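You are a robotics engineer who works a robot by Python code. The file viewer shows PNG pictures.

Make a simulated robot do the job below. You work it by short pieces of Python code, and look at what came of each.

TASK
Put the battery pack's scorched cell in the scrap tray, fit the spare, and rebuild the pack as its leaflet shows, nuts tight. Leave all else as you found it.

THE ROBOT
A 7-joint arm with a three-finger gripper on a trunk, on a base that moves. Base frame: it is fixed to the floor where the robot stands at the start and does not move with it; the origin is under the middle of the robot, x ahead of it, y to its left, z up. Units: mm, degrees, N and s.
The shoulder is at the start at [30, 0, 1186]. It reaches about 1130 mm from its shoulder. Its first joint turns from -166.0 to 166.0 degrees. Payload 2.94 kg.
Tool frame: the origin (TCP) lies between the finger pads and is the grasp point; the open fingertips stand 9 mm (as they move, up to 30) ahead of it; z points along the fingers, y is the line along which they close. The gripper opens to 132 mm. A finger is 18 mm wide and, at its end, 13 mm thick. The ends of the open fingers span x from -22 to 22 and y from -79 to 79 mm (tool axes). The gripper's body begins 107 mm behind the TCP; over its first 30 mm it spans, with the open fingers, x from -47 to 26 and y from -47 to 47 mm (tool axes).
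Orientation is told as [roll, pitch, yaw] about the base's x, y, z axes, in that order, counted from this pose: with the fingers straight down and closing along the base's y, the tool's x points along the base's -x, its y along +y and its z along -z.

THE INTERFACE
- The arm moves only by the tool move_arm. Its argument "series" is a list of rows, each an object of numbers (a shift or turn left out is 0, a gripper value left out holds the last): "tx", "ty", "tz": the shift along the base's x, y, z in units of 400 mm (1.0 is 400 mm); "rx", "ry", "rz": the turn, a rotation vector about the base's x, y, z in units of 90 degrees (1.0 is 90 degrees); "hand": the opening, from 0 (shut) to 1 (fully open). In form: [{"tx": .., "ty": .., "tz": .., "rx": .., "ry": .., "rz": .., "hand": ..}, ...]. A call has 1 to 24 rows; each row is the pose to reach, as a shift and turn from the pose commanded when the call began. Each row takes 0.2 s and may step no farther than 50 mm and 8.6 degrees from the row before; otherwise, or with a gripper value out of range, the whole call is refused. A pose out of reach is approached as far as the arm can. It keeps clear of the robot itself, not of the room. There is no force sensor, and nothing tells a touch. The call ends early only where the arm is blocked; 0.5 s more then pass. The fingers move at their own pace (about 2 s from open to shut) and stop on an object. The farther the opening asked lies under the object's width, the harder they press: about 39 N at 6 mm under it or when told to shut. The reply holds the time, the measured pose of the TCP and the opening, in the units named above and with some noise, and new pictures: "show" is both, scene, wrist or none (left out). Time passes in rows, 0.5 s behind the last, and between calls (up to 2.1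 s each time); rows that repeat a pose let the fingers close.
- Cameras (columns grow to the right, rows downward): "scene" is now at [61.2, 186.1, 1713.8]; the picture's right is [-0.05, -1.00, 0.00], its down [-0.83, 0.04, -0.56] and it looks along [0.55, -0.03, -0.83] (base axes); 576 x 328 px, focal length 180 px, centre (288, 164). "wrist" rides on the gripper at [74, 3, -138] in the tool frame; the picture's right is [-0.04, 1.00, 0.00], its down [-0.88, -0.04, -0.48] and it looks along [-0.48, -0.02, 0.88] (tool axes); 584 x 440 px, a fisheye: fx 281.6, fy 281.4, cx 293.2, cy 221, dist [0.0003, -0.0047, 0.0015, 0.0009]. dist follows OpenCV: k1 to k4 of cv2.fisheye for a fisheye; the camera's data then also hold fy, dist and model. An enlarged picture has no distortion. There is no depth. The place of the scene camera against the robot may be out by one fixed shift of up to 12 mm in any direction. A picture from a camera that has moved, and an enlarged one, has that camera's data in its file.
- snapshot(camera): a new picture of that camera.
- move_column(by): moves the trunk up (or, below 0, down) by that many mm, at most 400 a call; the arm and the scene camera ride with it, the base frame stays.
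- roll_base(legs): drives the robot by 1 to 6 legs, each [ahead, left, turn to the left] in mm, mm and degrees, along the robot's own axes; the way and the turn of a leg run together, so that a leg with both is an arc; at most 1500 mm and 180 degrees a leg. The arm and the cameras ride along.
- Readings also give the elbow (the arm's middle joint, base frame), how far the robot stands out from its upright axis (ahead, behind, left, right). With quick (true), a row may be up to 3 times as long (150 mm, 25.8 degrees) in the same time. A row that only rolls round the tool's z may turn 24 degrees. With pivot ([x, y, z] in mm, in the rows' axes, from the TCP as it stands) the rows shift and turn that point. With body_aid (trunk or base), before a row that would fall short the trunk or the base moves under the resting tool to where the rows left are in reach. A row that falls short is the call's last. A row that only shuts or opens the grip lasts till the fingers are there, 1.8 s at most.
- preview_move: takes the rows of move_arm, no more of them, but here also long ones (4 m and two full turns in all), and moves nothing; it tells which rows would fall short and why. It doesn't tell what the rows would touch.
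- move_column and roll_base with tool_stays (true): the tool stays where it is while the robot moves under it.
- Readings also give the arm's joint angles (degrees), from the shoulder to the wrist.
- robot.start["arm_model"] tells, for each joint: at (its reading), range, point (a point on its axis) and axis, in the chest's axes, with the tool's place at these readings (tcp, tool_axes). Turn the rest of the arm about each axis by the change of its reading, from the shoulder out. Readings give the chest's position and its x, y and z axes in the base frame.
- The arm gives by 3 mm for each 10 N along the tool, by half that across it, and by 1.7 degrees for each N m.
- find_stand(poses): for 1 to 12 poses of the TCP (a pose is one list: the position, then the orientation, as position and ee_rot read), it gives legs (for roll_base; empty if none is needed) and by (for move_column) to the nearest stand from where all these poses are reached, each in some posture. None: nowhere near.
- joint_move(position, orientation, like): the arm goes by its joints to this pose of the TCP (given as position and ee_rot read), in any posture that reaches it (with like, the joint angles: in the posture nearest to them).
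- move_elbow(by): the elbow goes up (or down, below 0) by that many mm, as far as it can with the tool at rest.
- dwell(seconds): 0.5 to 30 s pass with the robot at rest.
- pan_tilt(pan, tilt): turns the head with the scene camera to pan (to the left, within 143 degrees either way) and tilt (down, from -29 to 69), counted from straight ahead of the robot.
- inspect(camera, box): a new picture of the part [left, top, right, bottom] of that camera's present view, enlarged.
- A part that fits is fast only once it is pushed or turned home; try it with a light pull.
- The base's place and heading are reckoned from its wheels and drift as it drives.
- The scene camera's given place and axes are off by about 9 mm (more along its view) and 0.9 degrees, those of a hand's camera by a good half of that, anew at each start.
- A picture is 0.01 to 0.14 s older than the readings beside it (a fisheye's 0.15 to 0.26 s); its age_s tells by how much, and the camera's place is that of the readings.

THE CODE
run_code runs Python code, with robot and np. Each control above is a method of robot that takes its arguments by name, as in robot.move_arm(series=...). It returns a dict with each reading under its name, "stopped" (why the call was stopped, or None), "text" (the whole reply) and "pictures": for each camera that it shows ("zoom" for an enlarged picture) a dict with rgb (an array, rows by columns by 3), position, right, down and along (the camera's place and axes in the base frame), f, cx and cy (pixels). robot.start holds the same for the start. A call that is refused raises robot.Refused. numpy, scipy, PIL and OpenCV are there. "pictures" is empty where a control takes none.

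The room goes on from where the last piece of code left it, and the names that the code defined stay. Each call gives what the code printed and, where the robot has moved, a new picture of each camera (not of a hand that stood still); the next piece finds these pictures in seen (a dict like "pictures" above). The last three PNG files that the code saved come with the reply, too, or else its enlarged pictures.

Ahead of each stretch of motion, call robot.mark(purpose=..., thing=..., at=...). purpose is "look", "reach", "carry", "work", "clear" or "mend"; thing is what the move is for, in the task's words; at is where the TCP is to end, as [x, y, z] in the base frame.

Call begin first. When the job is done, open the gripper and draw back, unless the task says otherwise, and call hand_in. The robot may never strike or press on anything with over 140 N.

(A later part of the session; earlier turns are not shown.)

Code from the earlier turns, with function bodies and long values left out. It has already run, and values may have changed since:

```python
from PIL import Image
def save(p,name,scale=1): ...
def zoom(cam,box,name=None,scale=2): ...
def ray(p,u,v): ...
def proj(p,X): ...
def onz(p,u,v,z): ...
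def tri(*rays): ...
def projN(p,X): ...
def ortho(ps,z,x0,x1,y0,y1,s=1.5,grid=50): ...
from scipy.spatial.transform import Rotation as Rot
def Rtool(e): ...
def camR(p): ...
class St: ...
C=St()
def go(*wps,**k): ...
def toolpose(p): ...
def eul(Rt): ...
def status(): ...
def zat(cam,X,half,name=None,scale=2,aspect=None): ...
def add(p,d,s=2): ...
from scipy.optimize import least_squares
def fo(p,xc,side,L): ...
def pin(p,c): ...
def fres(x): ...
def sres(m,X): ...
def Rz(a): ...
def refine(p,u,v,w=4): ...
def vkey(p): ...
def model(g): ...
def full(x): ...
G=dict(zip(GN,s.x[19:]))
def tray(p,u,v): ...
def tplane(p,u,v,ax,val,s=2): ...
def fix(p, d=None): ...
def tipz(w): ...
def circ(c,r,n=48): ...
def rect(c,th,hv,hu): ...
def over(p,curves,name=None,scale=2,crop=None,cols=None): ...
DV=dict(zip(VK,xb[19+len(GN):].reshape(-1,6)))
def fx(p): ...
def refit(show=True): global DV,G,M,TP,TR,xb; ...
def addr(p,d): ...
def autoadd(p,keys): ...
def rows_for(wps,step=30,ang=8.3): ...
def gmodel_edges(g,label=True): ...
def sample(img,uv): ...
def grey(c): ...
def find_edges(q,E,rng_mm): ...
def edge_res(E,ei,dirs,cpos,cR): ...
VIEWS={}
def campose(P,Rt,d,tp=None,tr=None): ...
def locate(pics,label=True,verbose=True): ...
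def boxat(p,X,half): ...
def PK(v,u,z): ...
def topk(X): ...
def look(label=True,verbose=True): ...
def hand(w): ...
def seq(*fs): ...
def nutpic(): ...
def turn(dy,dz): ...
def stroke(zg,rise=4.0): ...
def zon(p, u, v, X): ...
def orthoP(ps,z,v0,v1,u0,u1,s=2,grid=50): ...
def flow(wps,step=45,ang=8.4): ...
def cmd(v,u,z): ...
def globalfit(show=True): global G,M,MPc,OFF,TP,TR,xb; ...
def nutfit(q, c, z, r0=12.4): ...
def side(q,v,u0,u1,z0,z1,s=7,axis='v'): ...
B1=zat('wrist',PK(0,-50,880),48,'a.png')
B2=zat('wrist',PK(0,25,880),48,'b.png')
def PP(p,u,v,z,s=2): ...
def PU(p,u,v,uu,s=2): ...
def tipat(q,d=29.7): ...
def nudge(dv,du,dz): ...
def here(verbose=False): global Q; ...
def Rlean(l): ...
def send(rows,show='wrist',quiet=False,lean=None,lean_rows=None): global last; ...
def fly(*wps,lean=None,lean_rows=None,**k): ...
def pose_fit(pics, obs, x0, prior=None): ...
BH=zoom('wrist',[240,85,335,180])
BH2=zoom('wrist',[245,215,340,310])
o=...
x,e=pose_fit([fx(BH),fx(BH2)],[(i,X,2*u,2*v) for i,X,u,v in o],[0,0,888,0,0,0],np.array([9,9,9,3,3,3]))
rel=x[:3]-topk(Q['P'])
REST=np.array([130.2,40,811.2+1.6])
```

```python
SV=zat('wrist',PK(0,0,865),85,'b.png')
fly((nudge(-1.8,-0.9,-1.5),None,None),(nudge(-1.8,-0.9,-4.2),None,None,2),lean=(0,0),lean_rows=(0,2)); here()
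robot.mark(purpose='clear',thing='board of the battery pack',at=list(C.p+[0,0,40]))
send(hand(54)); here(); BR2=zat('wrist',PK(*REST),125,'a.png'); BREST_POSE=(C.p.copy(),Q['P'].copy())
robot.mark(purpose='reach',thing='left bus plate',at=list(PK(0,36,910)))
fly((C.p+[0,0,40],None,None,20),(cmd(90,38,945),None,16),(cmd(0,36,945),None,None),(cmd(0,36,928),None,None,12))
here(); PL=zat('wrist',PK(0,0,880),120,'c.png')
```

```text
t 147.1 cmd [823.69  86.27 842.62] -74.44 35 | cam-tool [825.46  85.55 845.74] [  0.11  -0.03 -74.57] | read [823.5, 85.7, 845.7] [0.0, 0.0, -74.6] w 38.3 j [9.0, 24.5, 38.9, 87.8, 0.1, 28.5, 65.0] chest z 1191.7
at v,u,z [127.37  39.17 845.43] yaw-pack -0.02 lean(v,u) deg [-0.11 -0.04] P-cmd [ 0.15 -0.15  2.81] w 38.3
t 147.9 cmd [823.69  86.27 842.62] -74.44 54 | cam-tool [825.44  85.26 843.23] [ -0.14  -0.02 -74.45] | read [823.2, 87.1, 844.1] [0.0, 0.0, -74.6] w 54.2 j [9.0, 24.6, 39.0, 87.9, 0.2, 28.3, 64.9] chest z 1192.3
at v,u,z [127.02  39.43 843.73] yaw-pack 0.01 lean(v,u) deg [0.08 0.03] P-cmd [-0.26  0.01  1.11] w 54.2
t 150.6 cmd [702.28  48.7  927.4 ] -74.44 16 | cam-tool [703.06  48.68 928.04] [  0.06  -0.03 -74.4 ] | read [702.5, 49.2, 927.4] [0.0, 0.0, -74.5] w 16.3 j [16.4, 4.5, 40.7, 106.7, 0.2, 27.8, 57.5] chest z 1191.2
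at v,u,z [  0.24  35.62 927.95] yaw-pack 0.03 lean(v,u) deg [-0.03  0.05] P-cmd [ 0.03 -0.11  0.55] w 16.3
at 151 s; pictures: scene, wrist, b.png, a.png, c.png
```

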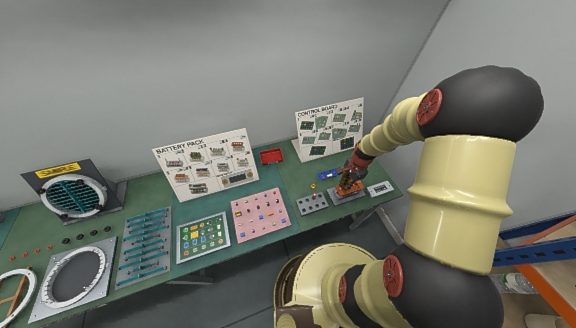

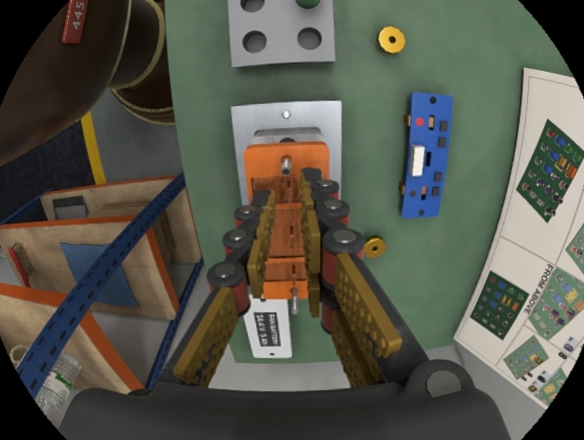

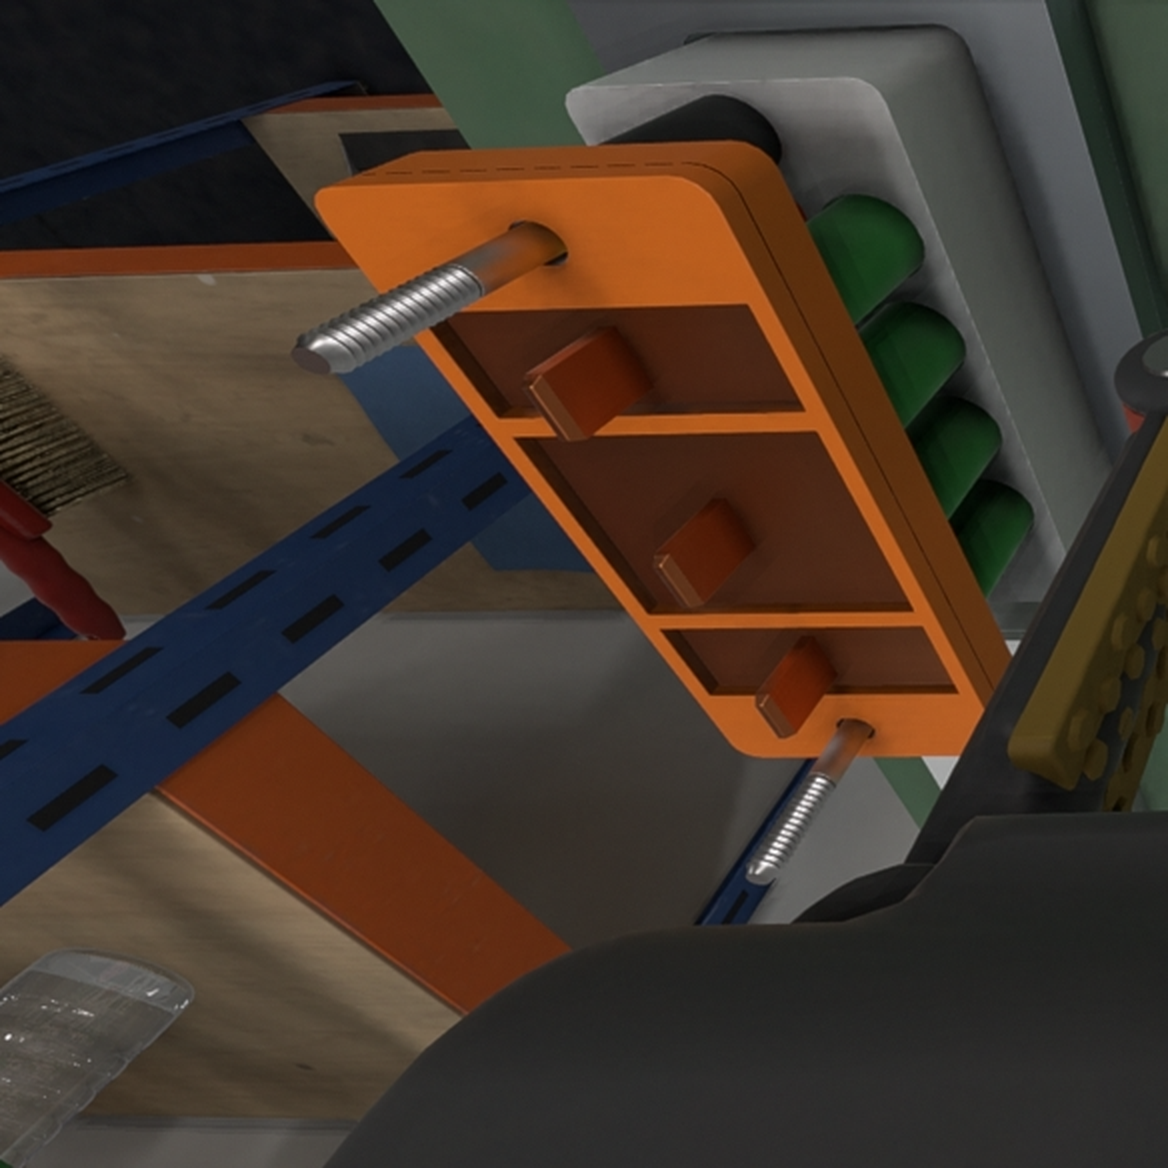

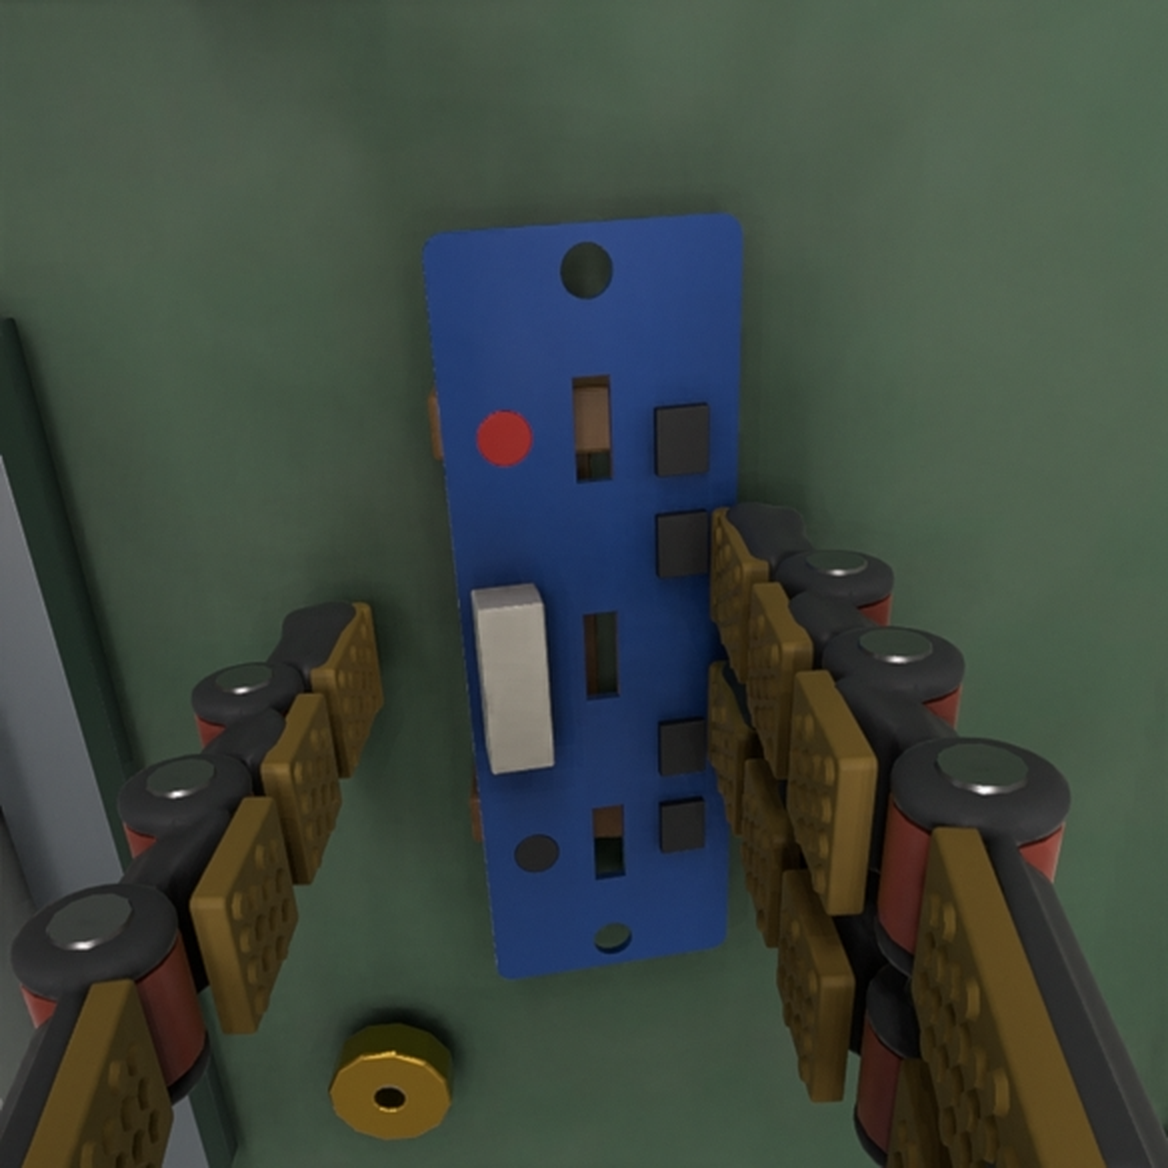

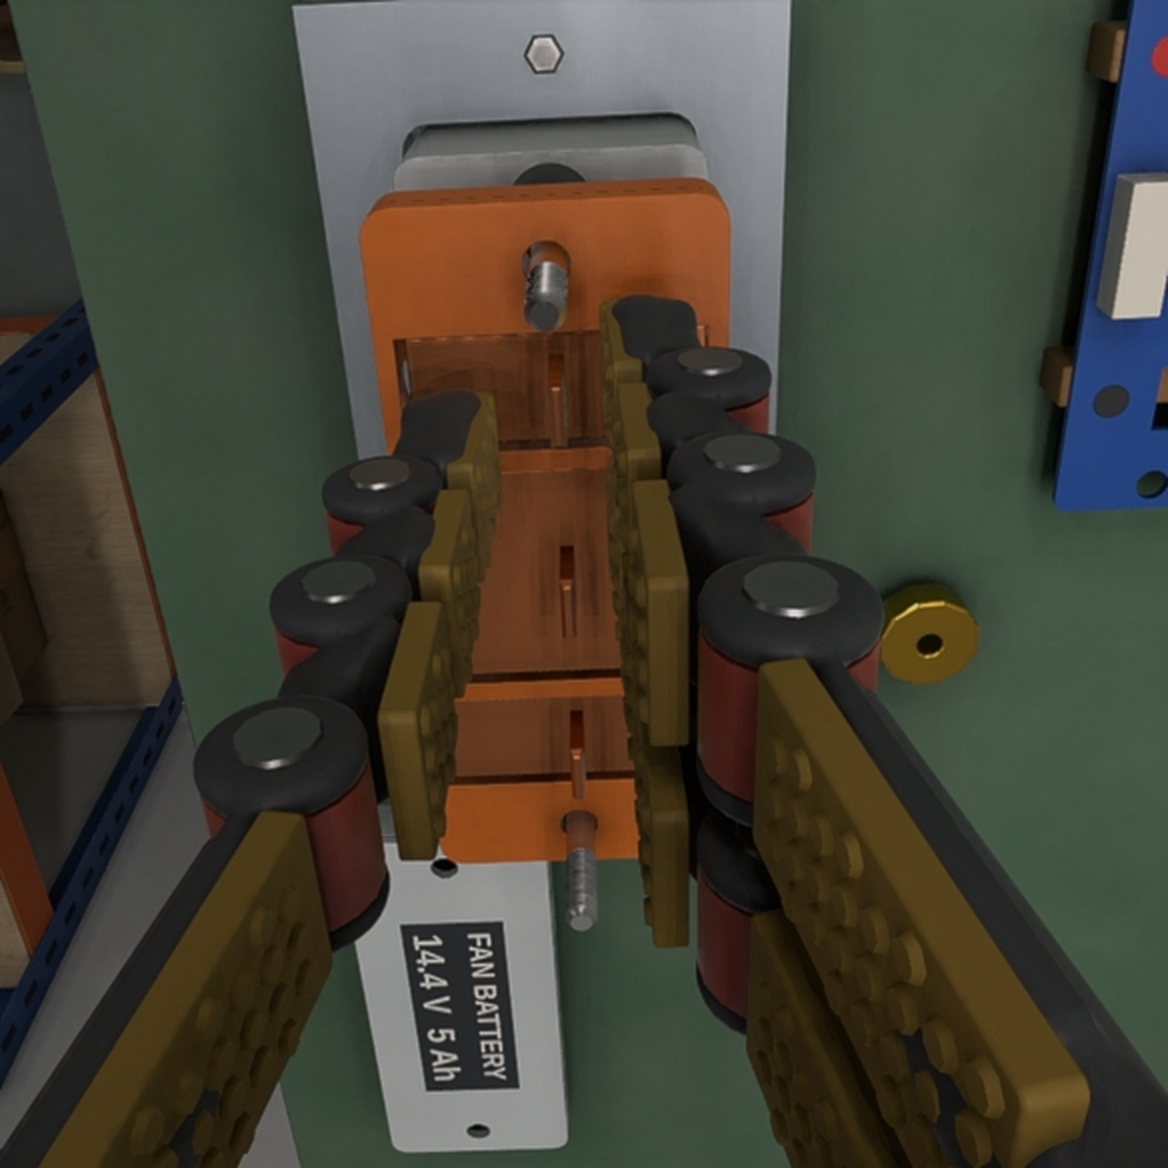

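```python
PL1=zat('wrist',PK(0,36,882),35,'a.png'); PL2=zat('wrist',PK(0,-18,882),45,'b.png'); BB=zat('wrist',PK(137,40,813),75,'c.png')
print(tri(ray(fx(SV),548/2,410/2),ray(fx(PL),560/2,416/2)))
```

```text
(array([703.17,  49.68, 889.14]), [0.33, 0.33])
at 151 s; pictures: a.png, b.png, c.png
```

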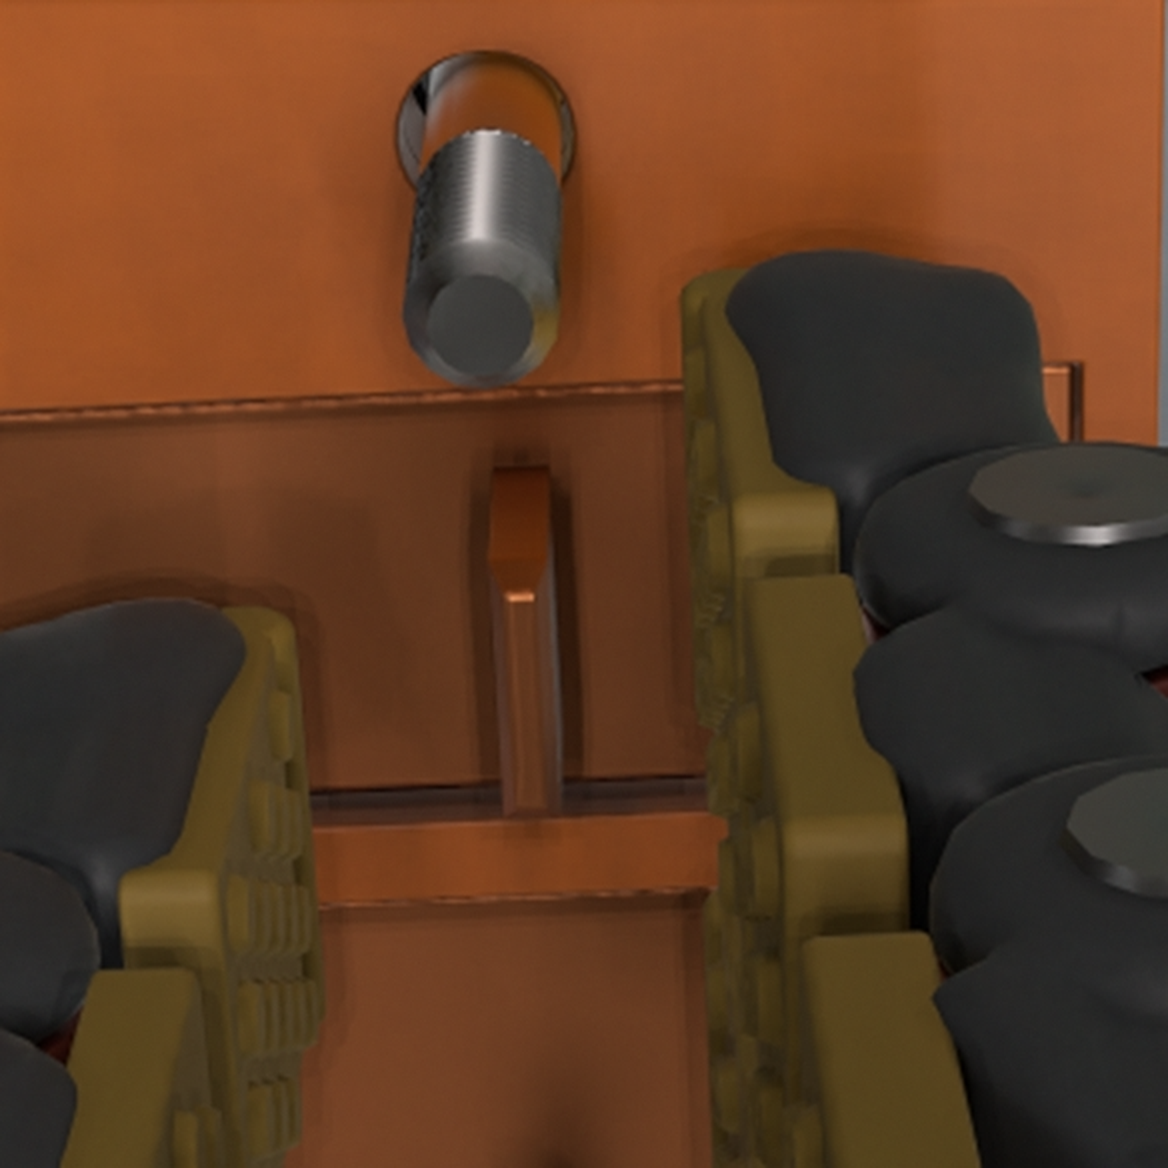

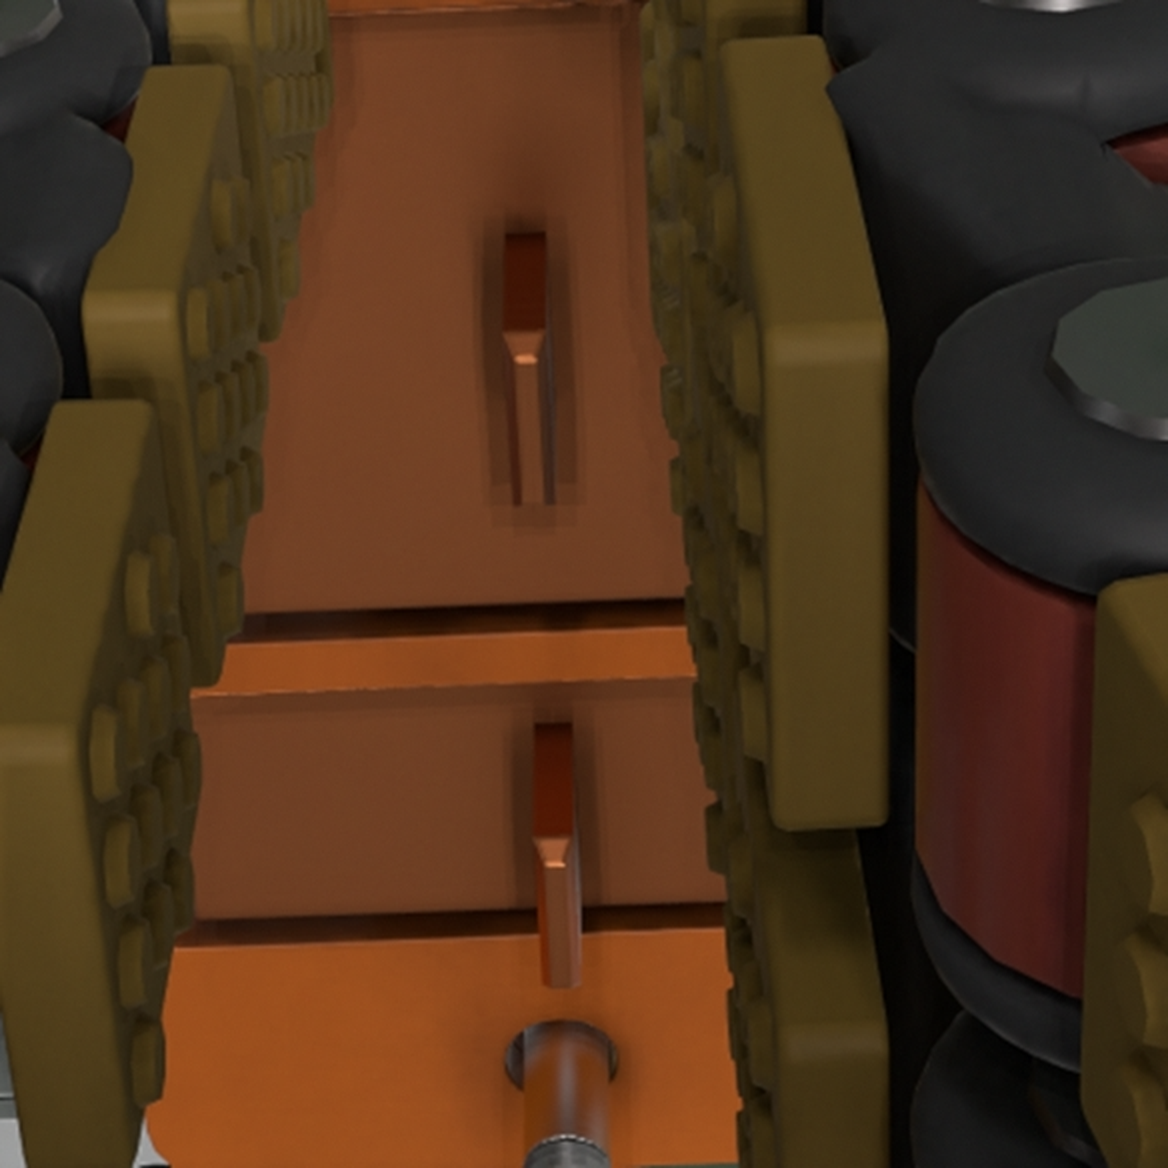

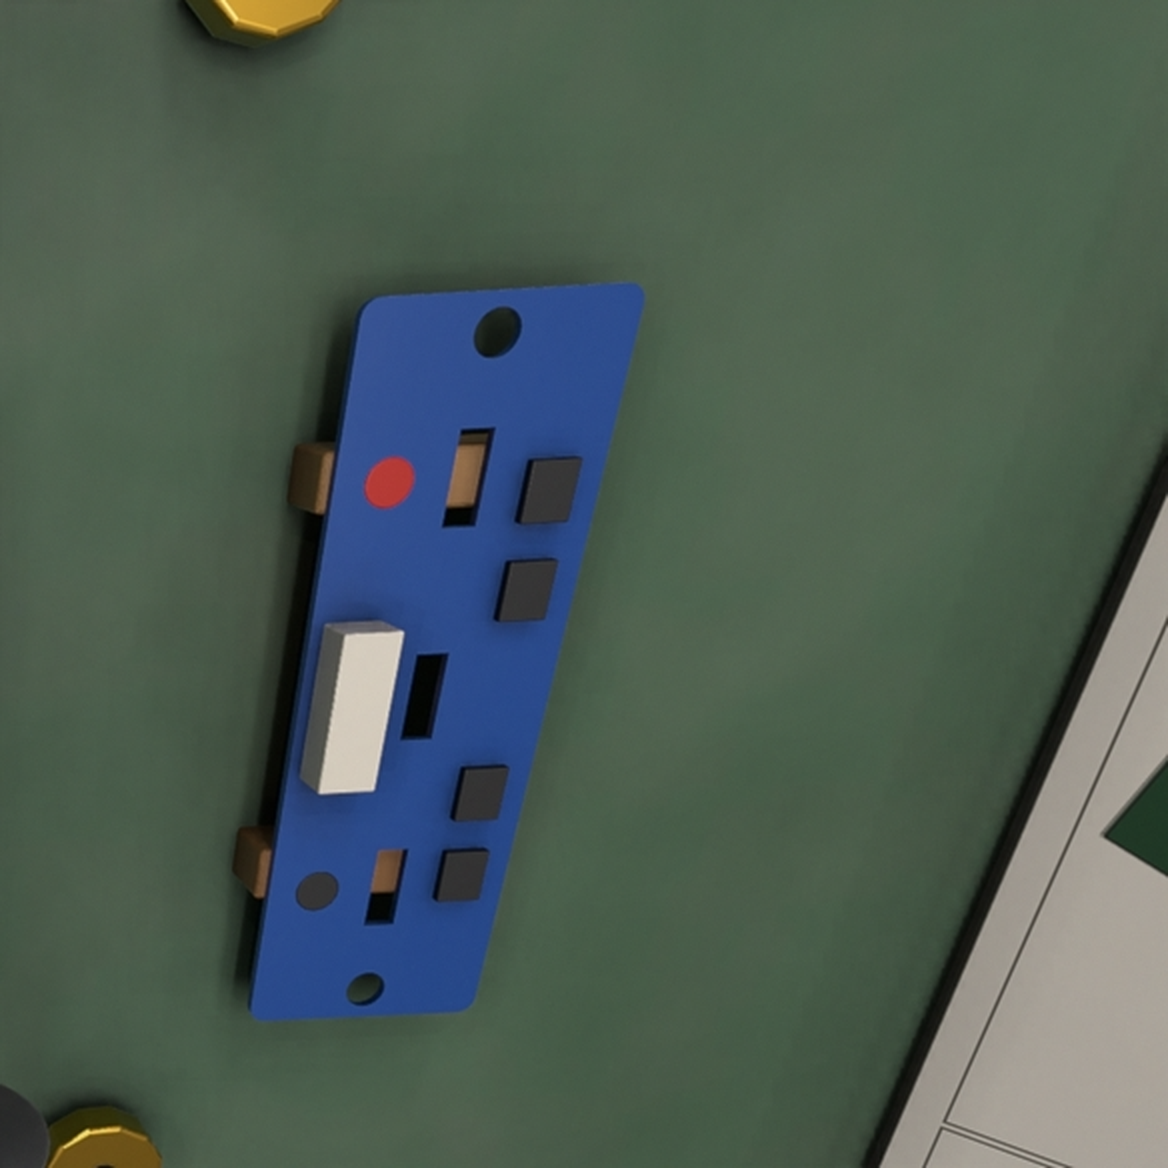

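```python
print('L tab',PP(PL1,521,597,888.7),PP(PL1,532,812,888.7),'base',PP(PL1,522,467,875.7),'width',PP(PL1,490,562,886),PP(PL1,550,560,886))
print('M tab',PP(PL2,525,357,888.7),PP(PL2,533,505,888.7),'base',PP(PL2,525,233,875.7))
print('R tab',PP(PL2,554,863,888.7),PP(PL2,562,987,888.7),'base',PP(PL2,553,724,875.7))
print('frame holes',PP(PL1,486,130,877.7),PP(PL1,396,130,877.7),PP(PL1,577,128,877.7),PP(PL2,561,1058,877.7))
print('studs',PP(PL1,480,325,903.5))
print('rib',PP(PL1,500,817,877.7),PP(PL1,500,898,877.7),PP(PL2,500,634,877.7),PP(PL2,500,684,877.7),PP(PL2,500,938,877.7))
print('board on rest',PP(BB,498,331,812.8),PP(BB,365,989,812.8))
for nm,a,b in (('Ltop1',(537,381),(521,597)),('Ltop2',(568,436),(532,812)),('Lbase',(612,329),(550,466))): print(nm,topk(tri(ray(fx(SV),a[0]/2,a[1]/2),ray(fx(PL1),b[0]/2,b[1]/2))[0]))
print('stud',topk(tri(ray(fx(SV),312/2,360/2),ray(fx(PL1),480/2,325/2))[0]))
```

```text
L tab [  1.02  40.55 888.7 ] [  0.95  30.55 888.7 ] base [  0.95  41.62 875.7 ] width [ -0.32  41.14 886.  ] [  2.26  41.11 886.  ]
M tab [  0.86   4.27 888.7 ] [  0.82  -5.86 888.7 ] base [  0.84   5.11 875.7 ]
R tab [  0.81 -32.47 888.7 ] [  0.85 -42.45 888.7 ] base [  0.81 -31.62 875.7 ]
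frame holes [  0.31  57.58 877.7 ] [ -3.54  57.77 877.7 ] [  4.2   57.49 877.7 ] [  0.11 -58.37 877.7 ]
studs [  0.59  57.39 903.5 ]
rib [ -0.93  25.37 877.7 ] [ -1.17  21.22 877.7 ] [ -2.15 -22.87 877.7 ] [ -2.37 -26.77 877.7 ] [ -3.49 -47.66 877.7 ]
board on rest [136.44  96.77 812.8 ] [136.66 -20.2  812.8 ]
Ltop1 [  0.9   40.6  887.88]
Ltop2 [  0.84  31.01 888.72]
Lbase [  2.27  42.   877.05]
stud [  0.59  57.75 904.19]
at 151 s; pictures: none, as the robot has not moved
```

```python
k=topk(Q['P'])
fly((nudge(0.95-k[0],30.6-k[1],-4),None,12),(nudge(0.95-k[0],30.6-k[1],907.2-k[2]),None,None,9)); here()
send(hand(0)); k=here(); PLG={'L':k.copy()}; a=zoom('wrist',[228,130,348,250])
robot.mark(purpose='carry',thing='left bus plate',at=list(PK(160,-75,832)))
fly((nudge(0,0,5),None,None,3),(nudge(0,0,14),None,None,9)); here(); b=zoom('wrist',[228,130,348,250])
PLH={'L':(a,b)}
Image.fromarray(np.hstack([a['rgb'],b['rgb']])).resize((1752,876),Image.LANCZOS).save('a.png'); zat('scene',PK(0,36,890),14,'c.png')
```

```text
t 152.0 cmd [704.31  44.06 906.65] -74.44 12 | cam-tool [705.2   43.12 907.68] [ -0.15   0.02 -74.51] | read [706.3, 43.0, 908.0] [-0.2, 0.1, -74.4] w 12.1 j [16.9, 7.0, 41.7, 105.2, 0.1, 26.0, 57.0] chest z 1191.2
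at v,u,z [  1.02  29.93 907.81] yaw-pack 0.07 lean(v,u) deg [-0.2   0.08] P-cmd [ 0.28 -0.74  1.17] w 12.1
t 153.0 cmd [704.31  44.06 906.65] -74.44 0 | cam-tool [705.06  43.11 907.77] [ -0.21   0.03 -74.51] | read [706.2, 43.0, 908.0] [-0.2, 0.1, -74.4] w 2.4 j [16.9, 7.0, 41.7, 105.2, 0.0, 26.1, 57.1] chest z 1191.2
at v,u,z [  0.78  29.98 907.38] yaw-pack 0.07 lean(v,u) deg [-0.25  0.09] P-cmd [ 0.03 -0.75  0.74] w 2.4
t 154.2 cmd [704.31  44.06 920.65] -74.44 0 | cam-tool [705.51  43.18 921.12] [ -0.26   0.15 -74.39] | read [703.5, 43.8, 921.7] [-0.3, 0.1, -74.4] w 2.4 j [16.9, 5.8, 40.9, 105.7, 0.0, 27.6, 57.0] chest z 1191.2
at v,u,z [  0.14  30.19 920.96] yaw-pack 0.08 lean(v,u) deg [-0.27  0.12] P-cmd [-0.64 -0.72  0.32] w 2.4
at 154 s; pictures: scene, wrist, a.png, c.png
```

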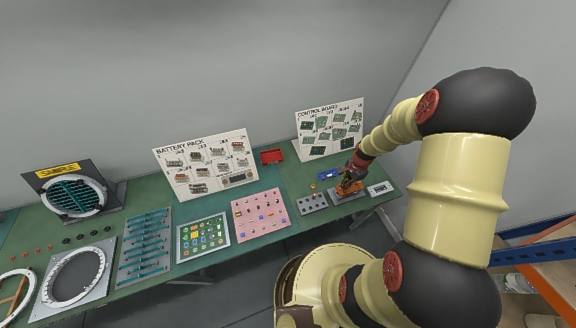

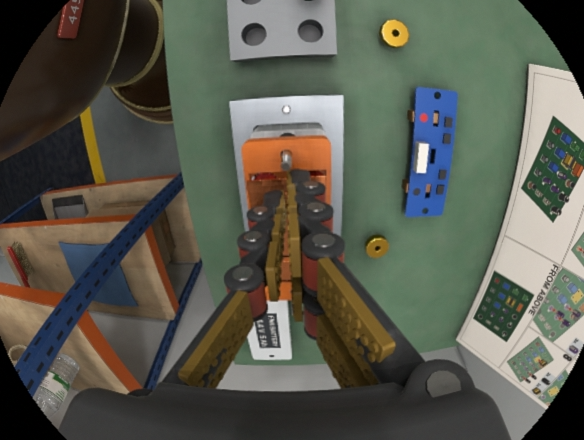

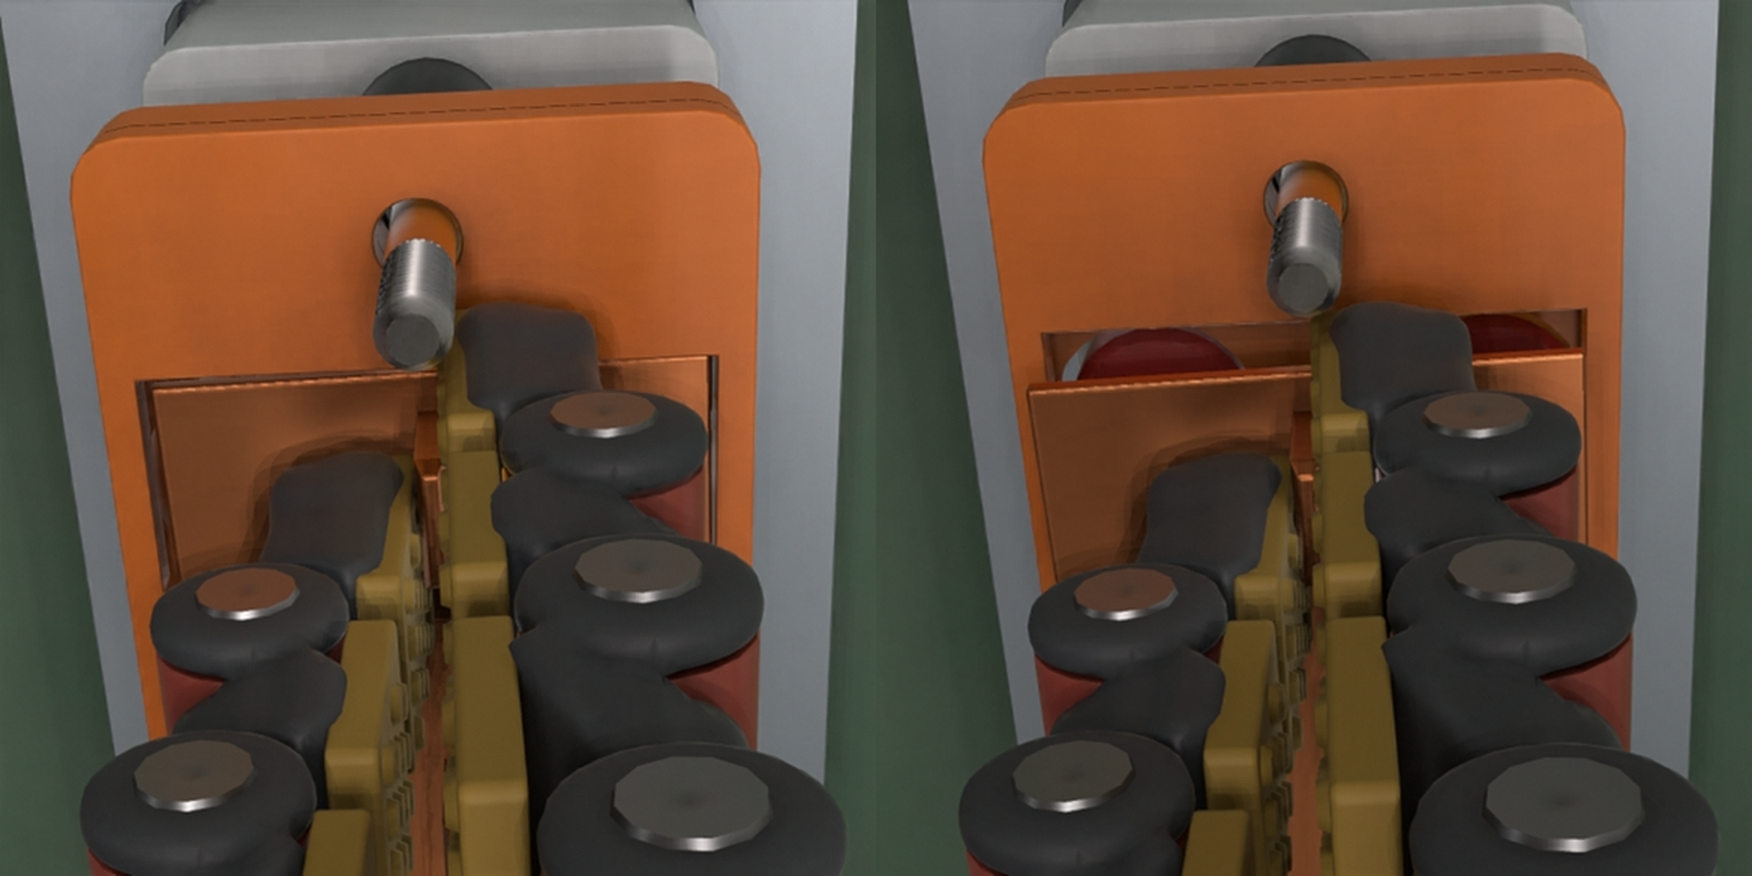

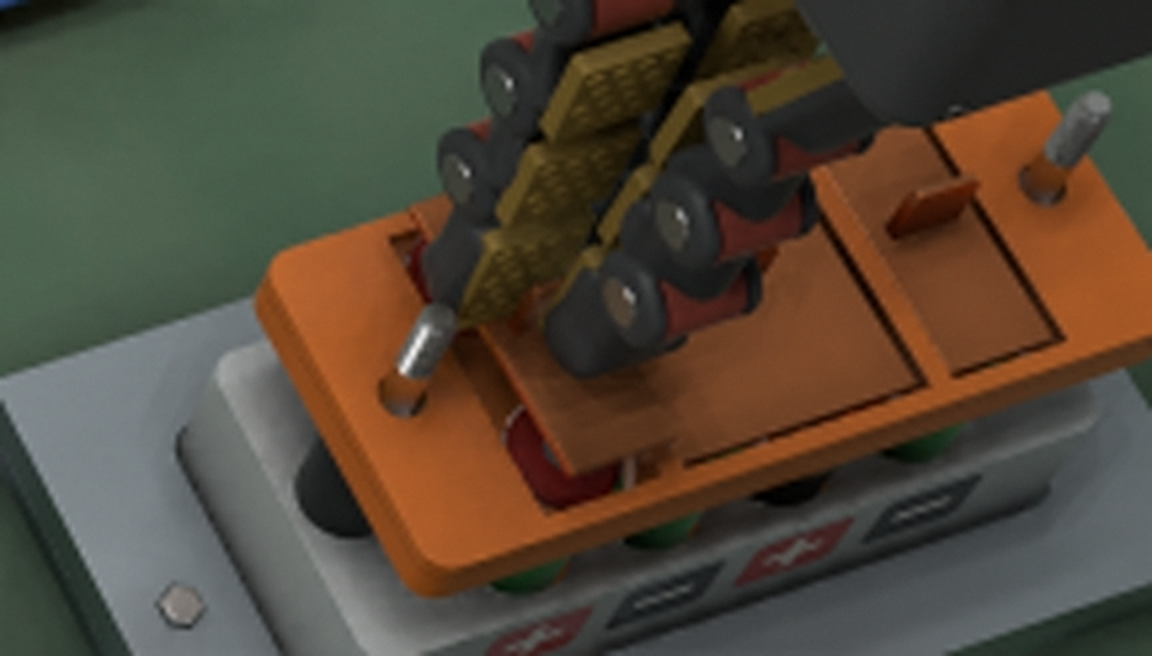

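```python
OFF=np.array([0.0,0.0,0.6])
PARK={}
def park_plate(name,v,u,gz):
    zb=799.2+(gz-874.2)
    k0=topk(C.p+OFF)
    fly((cmd(k0[0],k0[1],948),None,None,22),(cmd(v-35,u+(k0[1]-u)*0.2,940),None,None),(cmd(v,u,890),None,None),(cmd(v,u,zb+8),None,None,30),(cmd(v,u,zb-0.3),None,None,5))
    k=here(); robot.mark(purpose='clear',thing='bus plate',at=list(C.p+[0,0,40]))
    send(hand(13),quiet=True); k=here(); PARK[name]=(C.p.copy(),k.copy(),zoom('wrist',[228,130,348,250]))
def to_plate(v,u,name):
    robot.mark(purpose='reach',thing=name,at=list(PK(v,u,907)))
    k0=topk(C.p+OFF)
    fly((C.p+[0,0,25],None,None,14),(cmd(k0[0]-20,k0[1],900),None,None),(cmd(50,u+(k0[1]-u)*0.3,945),None,None),(cmd(v,u,945),None,None),(cmd(v,u,921),None,None,14))
    return here()
park_plate('L',160,-75,907.4)
k=to_plate(0.85,-0.5,'middle bus plate'); PM=zat('wrist',PK(0,0,880),70,'a.png'); save(PARK['L'][2],'b.png',1.5)
```

```text
t 157.2 cmd [885.89 -15.12 831.5 ] -74.44 0 | cam-tool [886.89 -17.75 832.73] [ -0.2    0.06 -74.32] | read [883.6, -15.6, 831.7] [-0.2, 0.1, -74.4] w 2.4 j [17.2, 35.7, 33.6, 74.9, 0.1, 35.8, 56.7] chest z 1192.0
at v,u,z [158.59 -76.46 831.67] yaw-pack 0.06 lean(v,u) deg [-0.17  0.12] P-cmd [-0.97 -1.79  0.17] w 2.4
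at v,u,z [158.75 -76.28 832.02] yaw-pack 0.07 lean(v,u) deg [-0.21  0.13] P-cmd [-0.86 -1.57  0.52] w 12.5
t 161.7 cmd [712.59  13.97 920.4 ] -74.44 13 | cam-tool [714.98  13.43 922.03] [ -0.2    0.06 -74.35] | read [713.1, 14.8, 921.6] [-0.3, 0.1, -74.4] w 12.5 j [20.0, 8.3, 39.0, 104.2, 0.1, 28.6, 53.9] chest z 1191.7
at v,u,z [  0.87  -1.19 921.62] yaw-pack 0.08 lean(v,u) deg [-0.28  0.12] P-cmd [ 0.21 -0.65  1.22] w 12.5
at 162 s; pictures: scene, wrist, a.png, b.png
```

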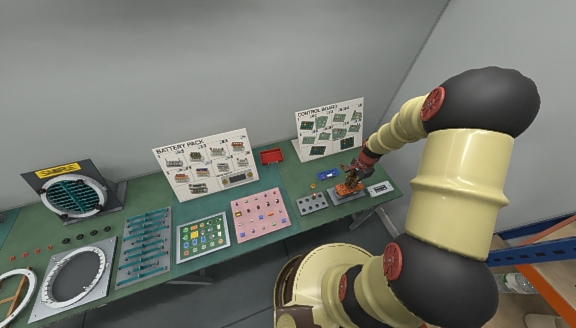

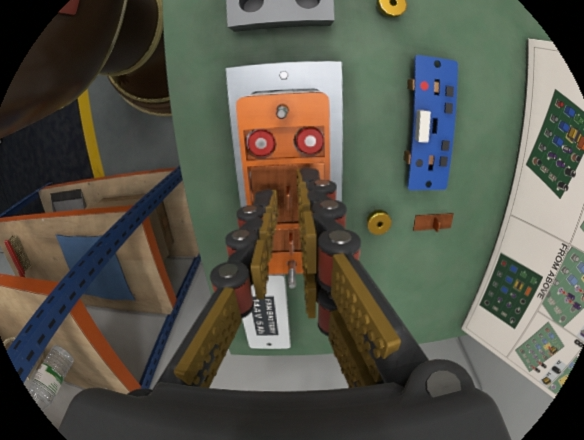

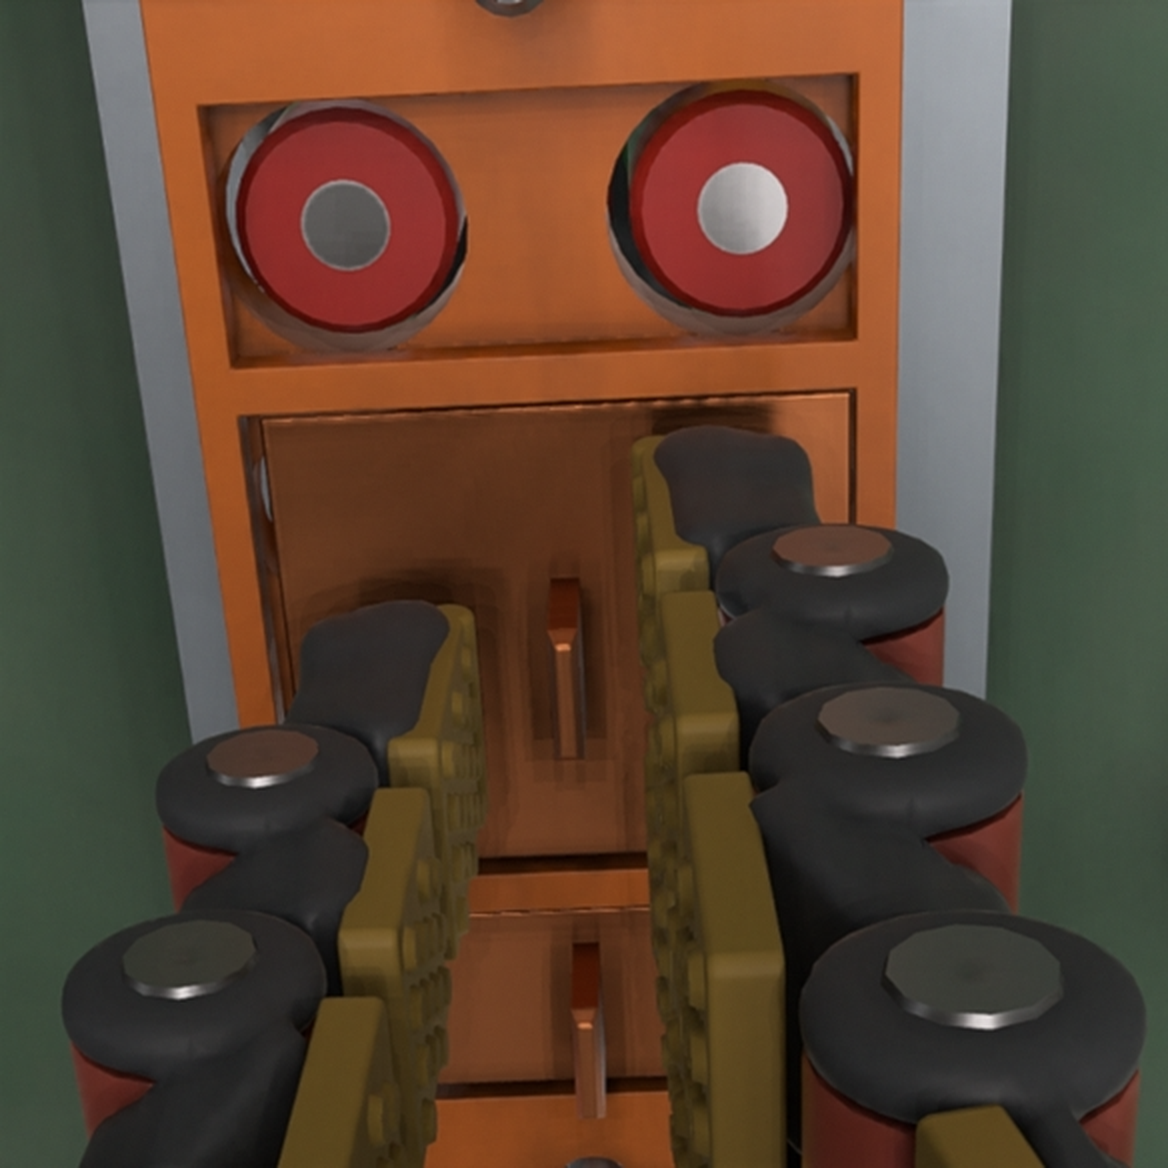

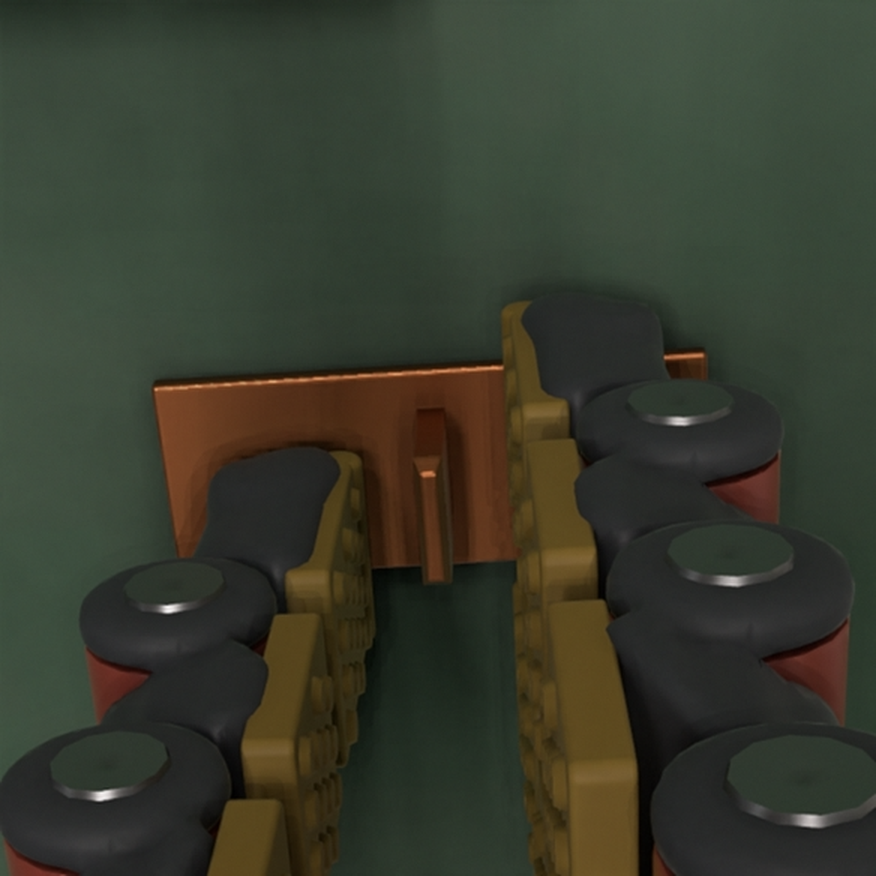

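```python
tb=(PP(PM,563,646,888.7)+PP(PM,569,758,888.7))/2; print(tb, PP(PM,586,1025,888.7),PP(PM,592,1117,888.7),'cells',PP(PM,346,225,874.2),PP(PM,743,208,874.2))
def grab_plate(name,tb,du,label,dest):
    k=topk(Q['P'])
    fly((nudge(tb[0]-k[0],tb[1]+du-k[1],-3),None,None),(nudge(tb[0]-k[0],tb[1]+du-k[1],907.3-k[2]),None,None,7))
    send(hand(0),quiet=True); k=here(); PLG[name]=k.copy(); a=zoom('wrist',[228,130,348,250])
    robot.mark(purpose='carry',thing=label,at=list(PK(*dest,832)))
    fly((nudge(0,0,5),None,None,3),(nudge(0,0,14),None,None,9)); b=zoom('wrist',[228,130,348,250]); PLH[name]=(a,b)
    Image.fromarray(np.hstack([a['rgb'],b['rgb']])).save('a.png')
grab_plate('M',tb,-5.5,'middle bus plate',(160,-135))
```

```text
[  0.93  -2.89 888.7 ] [  0.99 -34.58 888.7 ] [  1.04 -44.6  888.7 ] cells [-15.22  33.74 874.2 ] [ 16.96  33.62 874.2 ]
t 162.7 cmd [714.57   7.04 906.08] -74.44 13 | cam-tool [715.07   7.61 907.37] [ -0.19   0.18 -74.37] | read [714.5, 7.7, 907.4] [-0.3, 0.2, -74.4] w 12.5 j [20.7, 10.1, 39.6, 103.0, 0.1, 27.4, 53.2] chest z 1191.7
at v,u,z [  0.77  -7.13 906.72] yaw-pack 0.1 lean(v,u) deg [0.06 0.  ] P-cmd [-0.28  0.52  0.64] w 2.5
t 165.0 cmd [714.57   7.04 920.08] -74.44 0 | cam-tool [714.94   6.91 921.69] [  0.15   0.01 -74.42] | read [713.9, 8.6, 921.3] [0.2, 0.0, -74.4] w 2.5 j [20.9, 8.5, 39.0, 103.9, 0.4, 28.3, 52.8] chest z 1191.7
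at 165 s; pictures: scene, wrist, a.png
```

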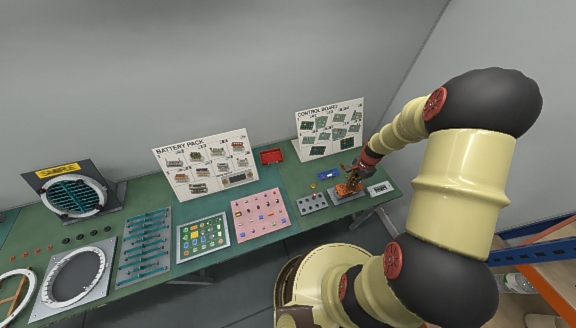

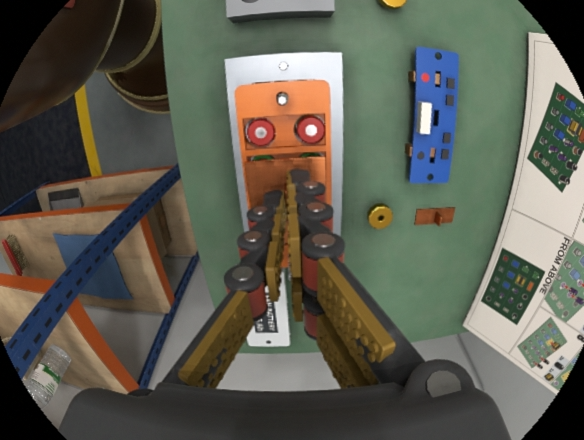

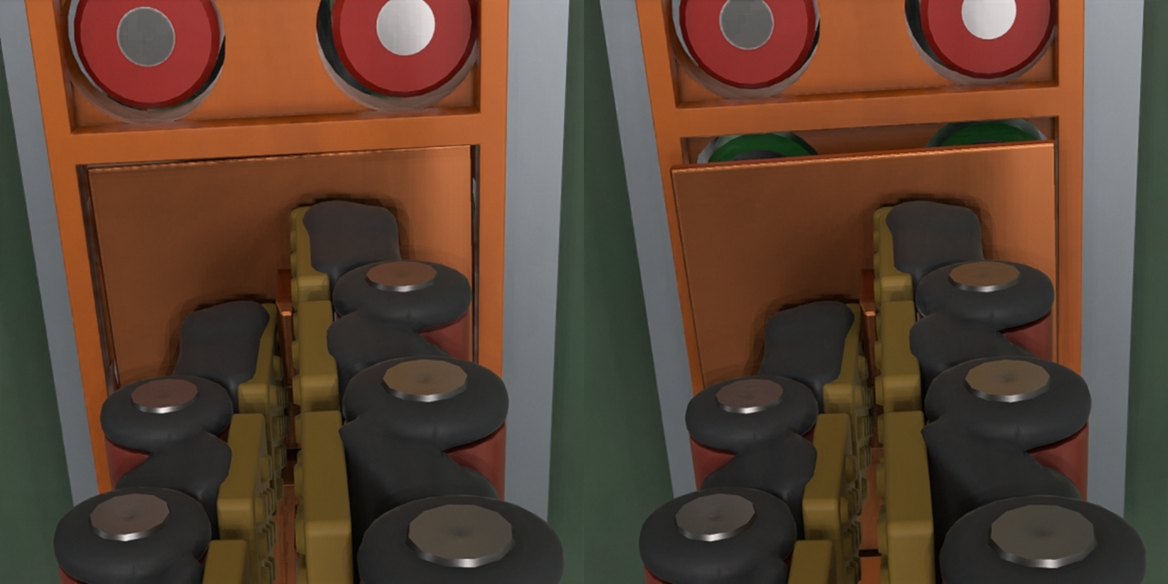

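```python
V=VIEWS[vkey(PM)]; print(DV[vkey(PM)],np.bincount(V['ei']),[ (p['f'],p['cx'],p['cy'],p['age_s']) for p in V['pics']+[PM]])
cur=[rect(PK(0,0,G['pz']),G['th'],G['pW'],G['pL']),rect([G['rx'],G['ry'],G['rz']],G['rth'],G['rW'],G['rL']),circ(PK(0.3,58.1,903.5),2),circ(PK(0.3,-58.1,903.5),2),circ(PK(16,36,874.2),9),circ(PK(-16,36,874.2),9),rect(PK(0.3,36,877.7),G['th'],25.5,10.4)]
Image.fromarray(np.hstack([over(fx(p),cur,scale=1) for p in V['pics'][:2]+[PM]])).save('a.png')
```

```text
[-2.19 -0.12 -0.41  0.04  0.1  -0.02] [79  0 79  0  6  0  3] [(704.3, 334.6, 679.5, 0.167), (898.7, 307.2, 248.0, 0.167), (1098.8, 301.4, 424.3, 0.167)]
at 165 s; pictures: a.png
```

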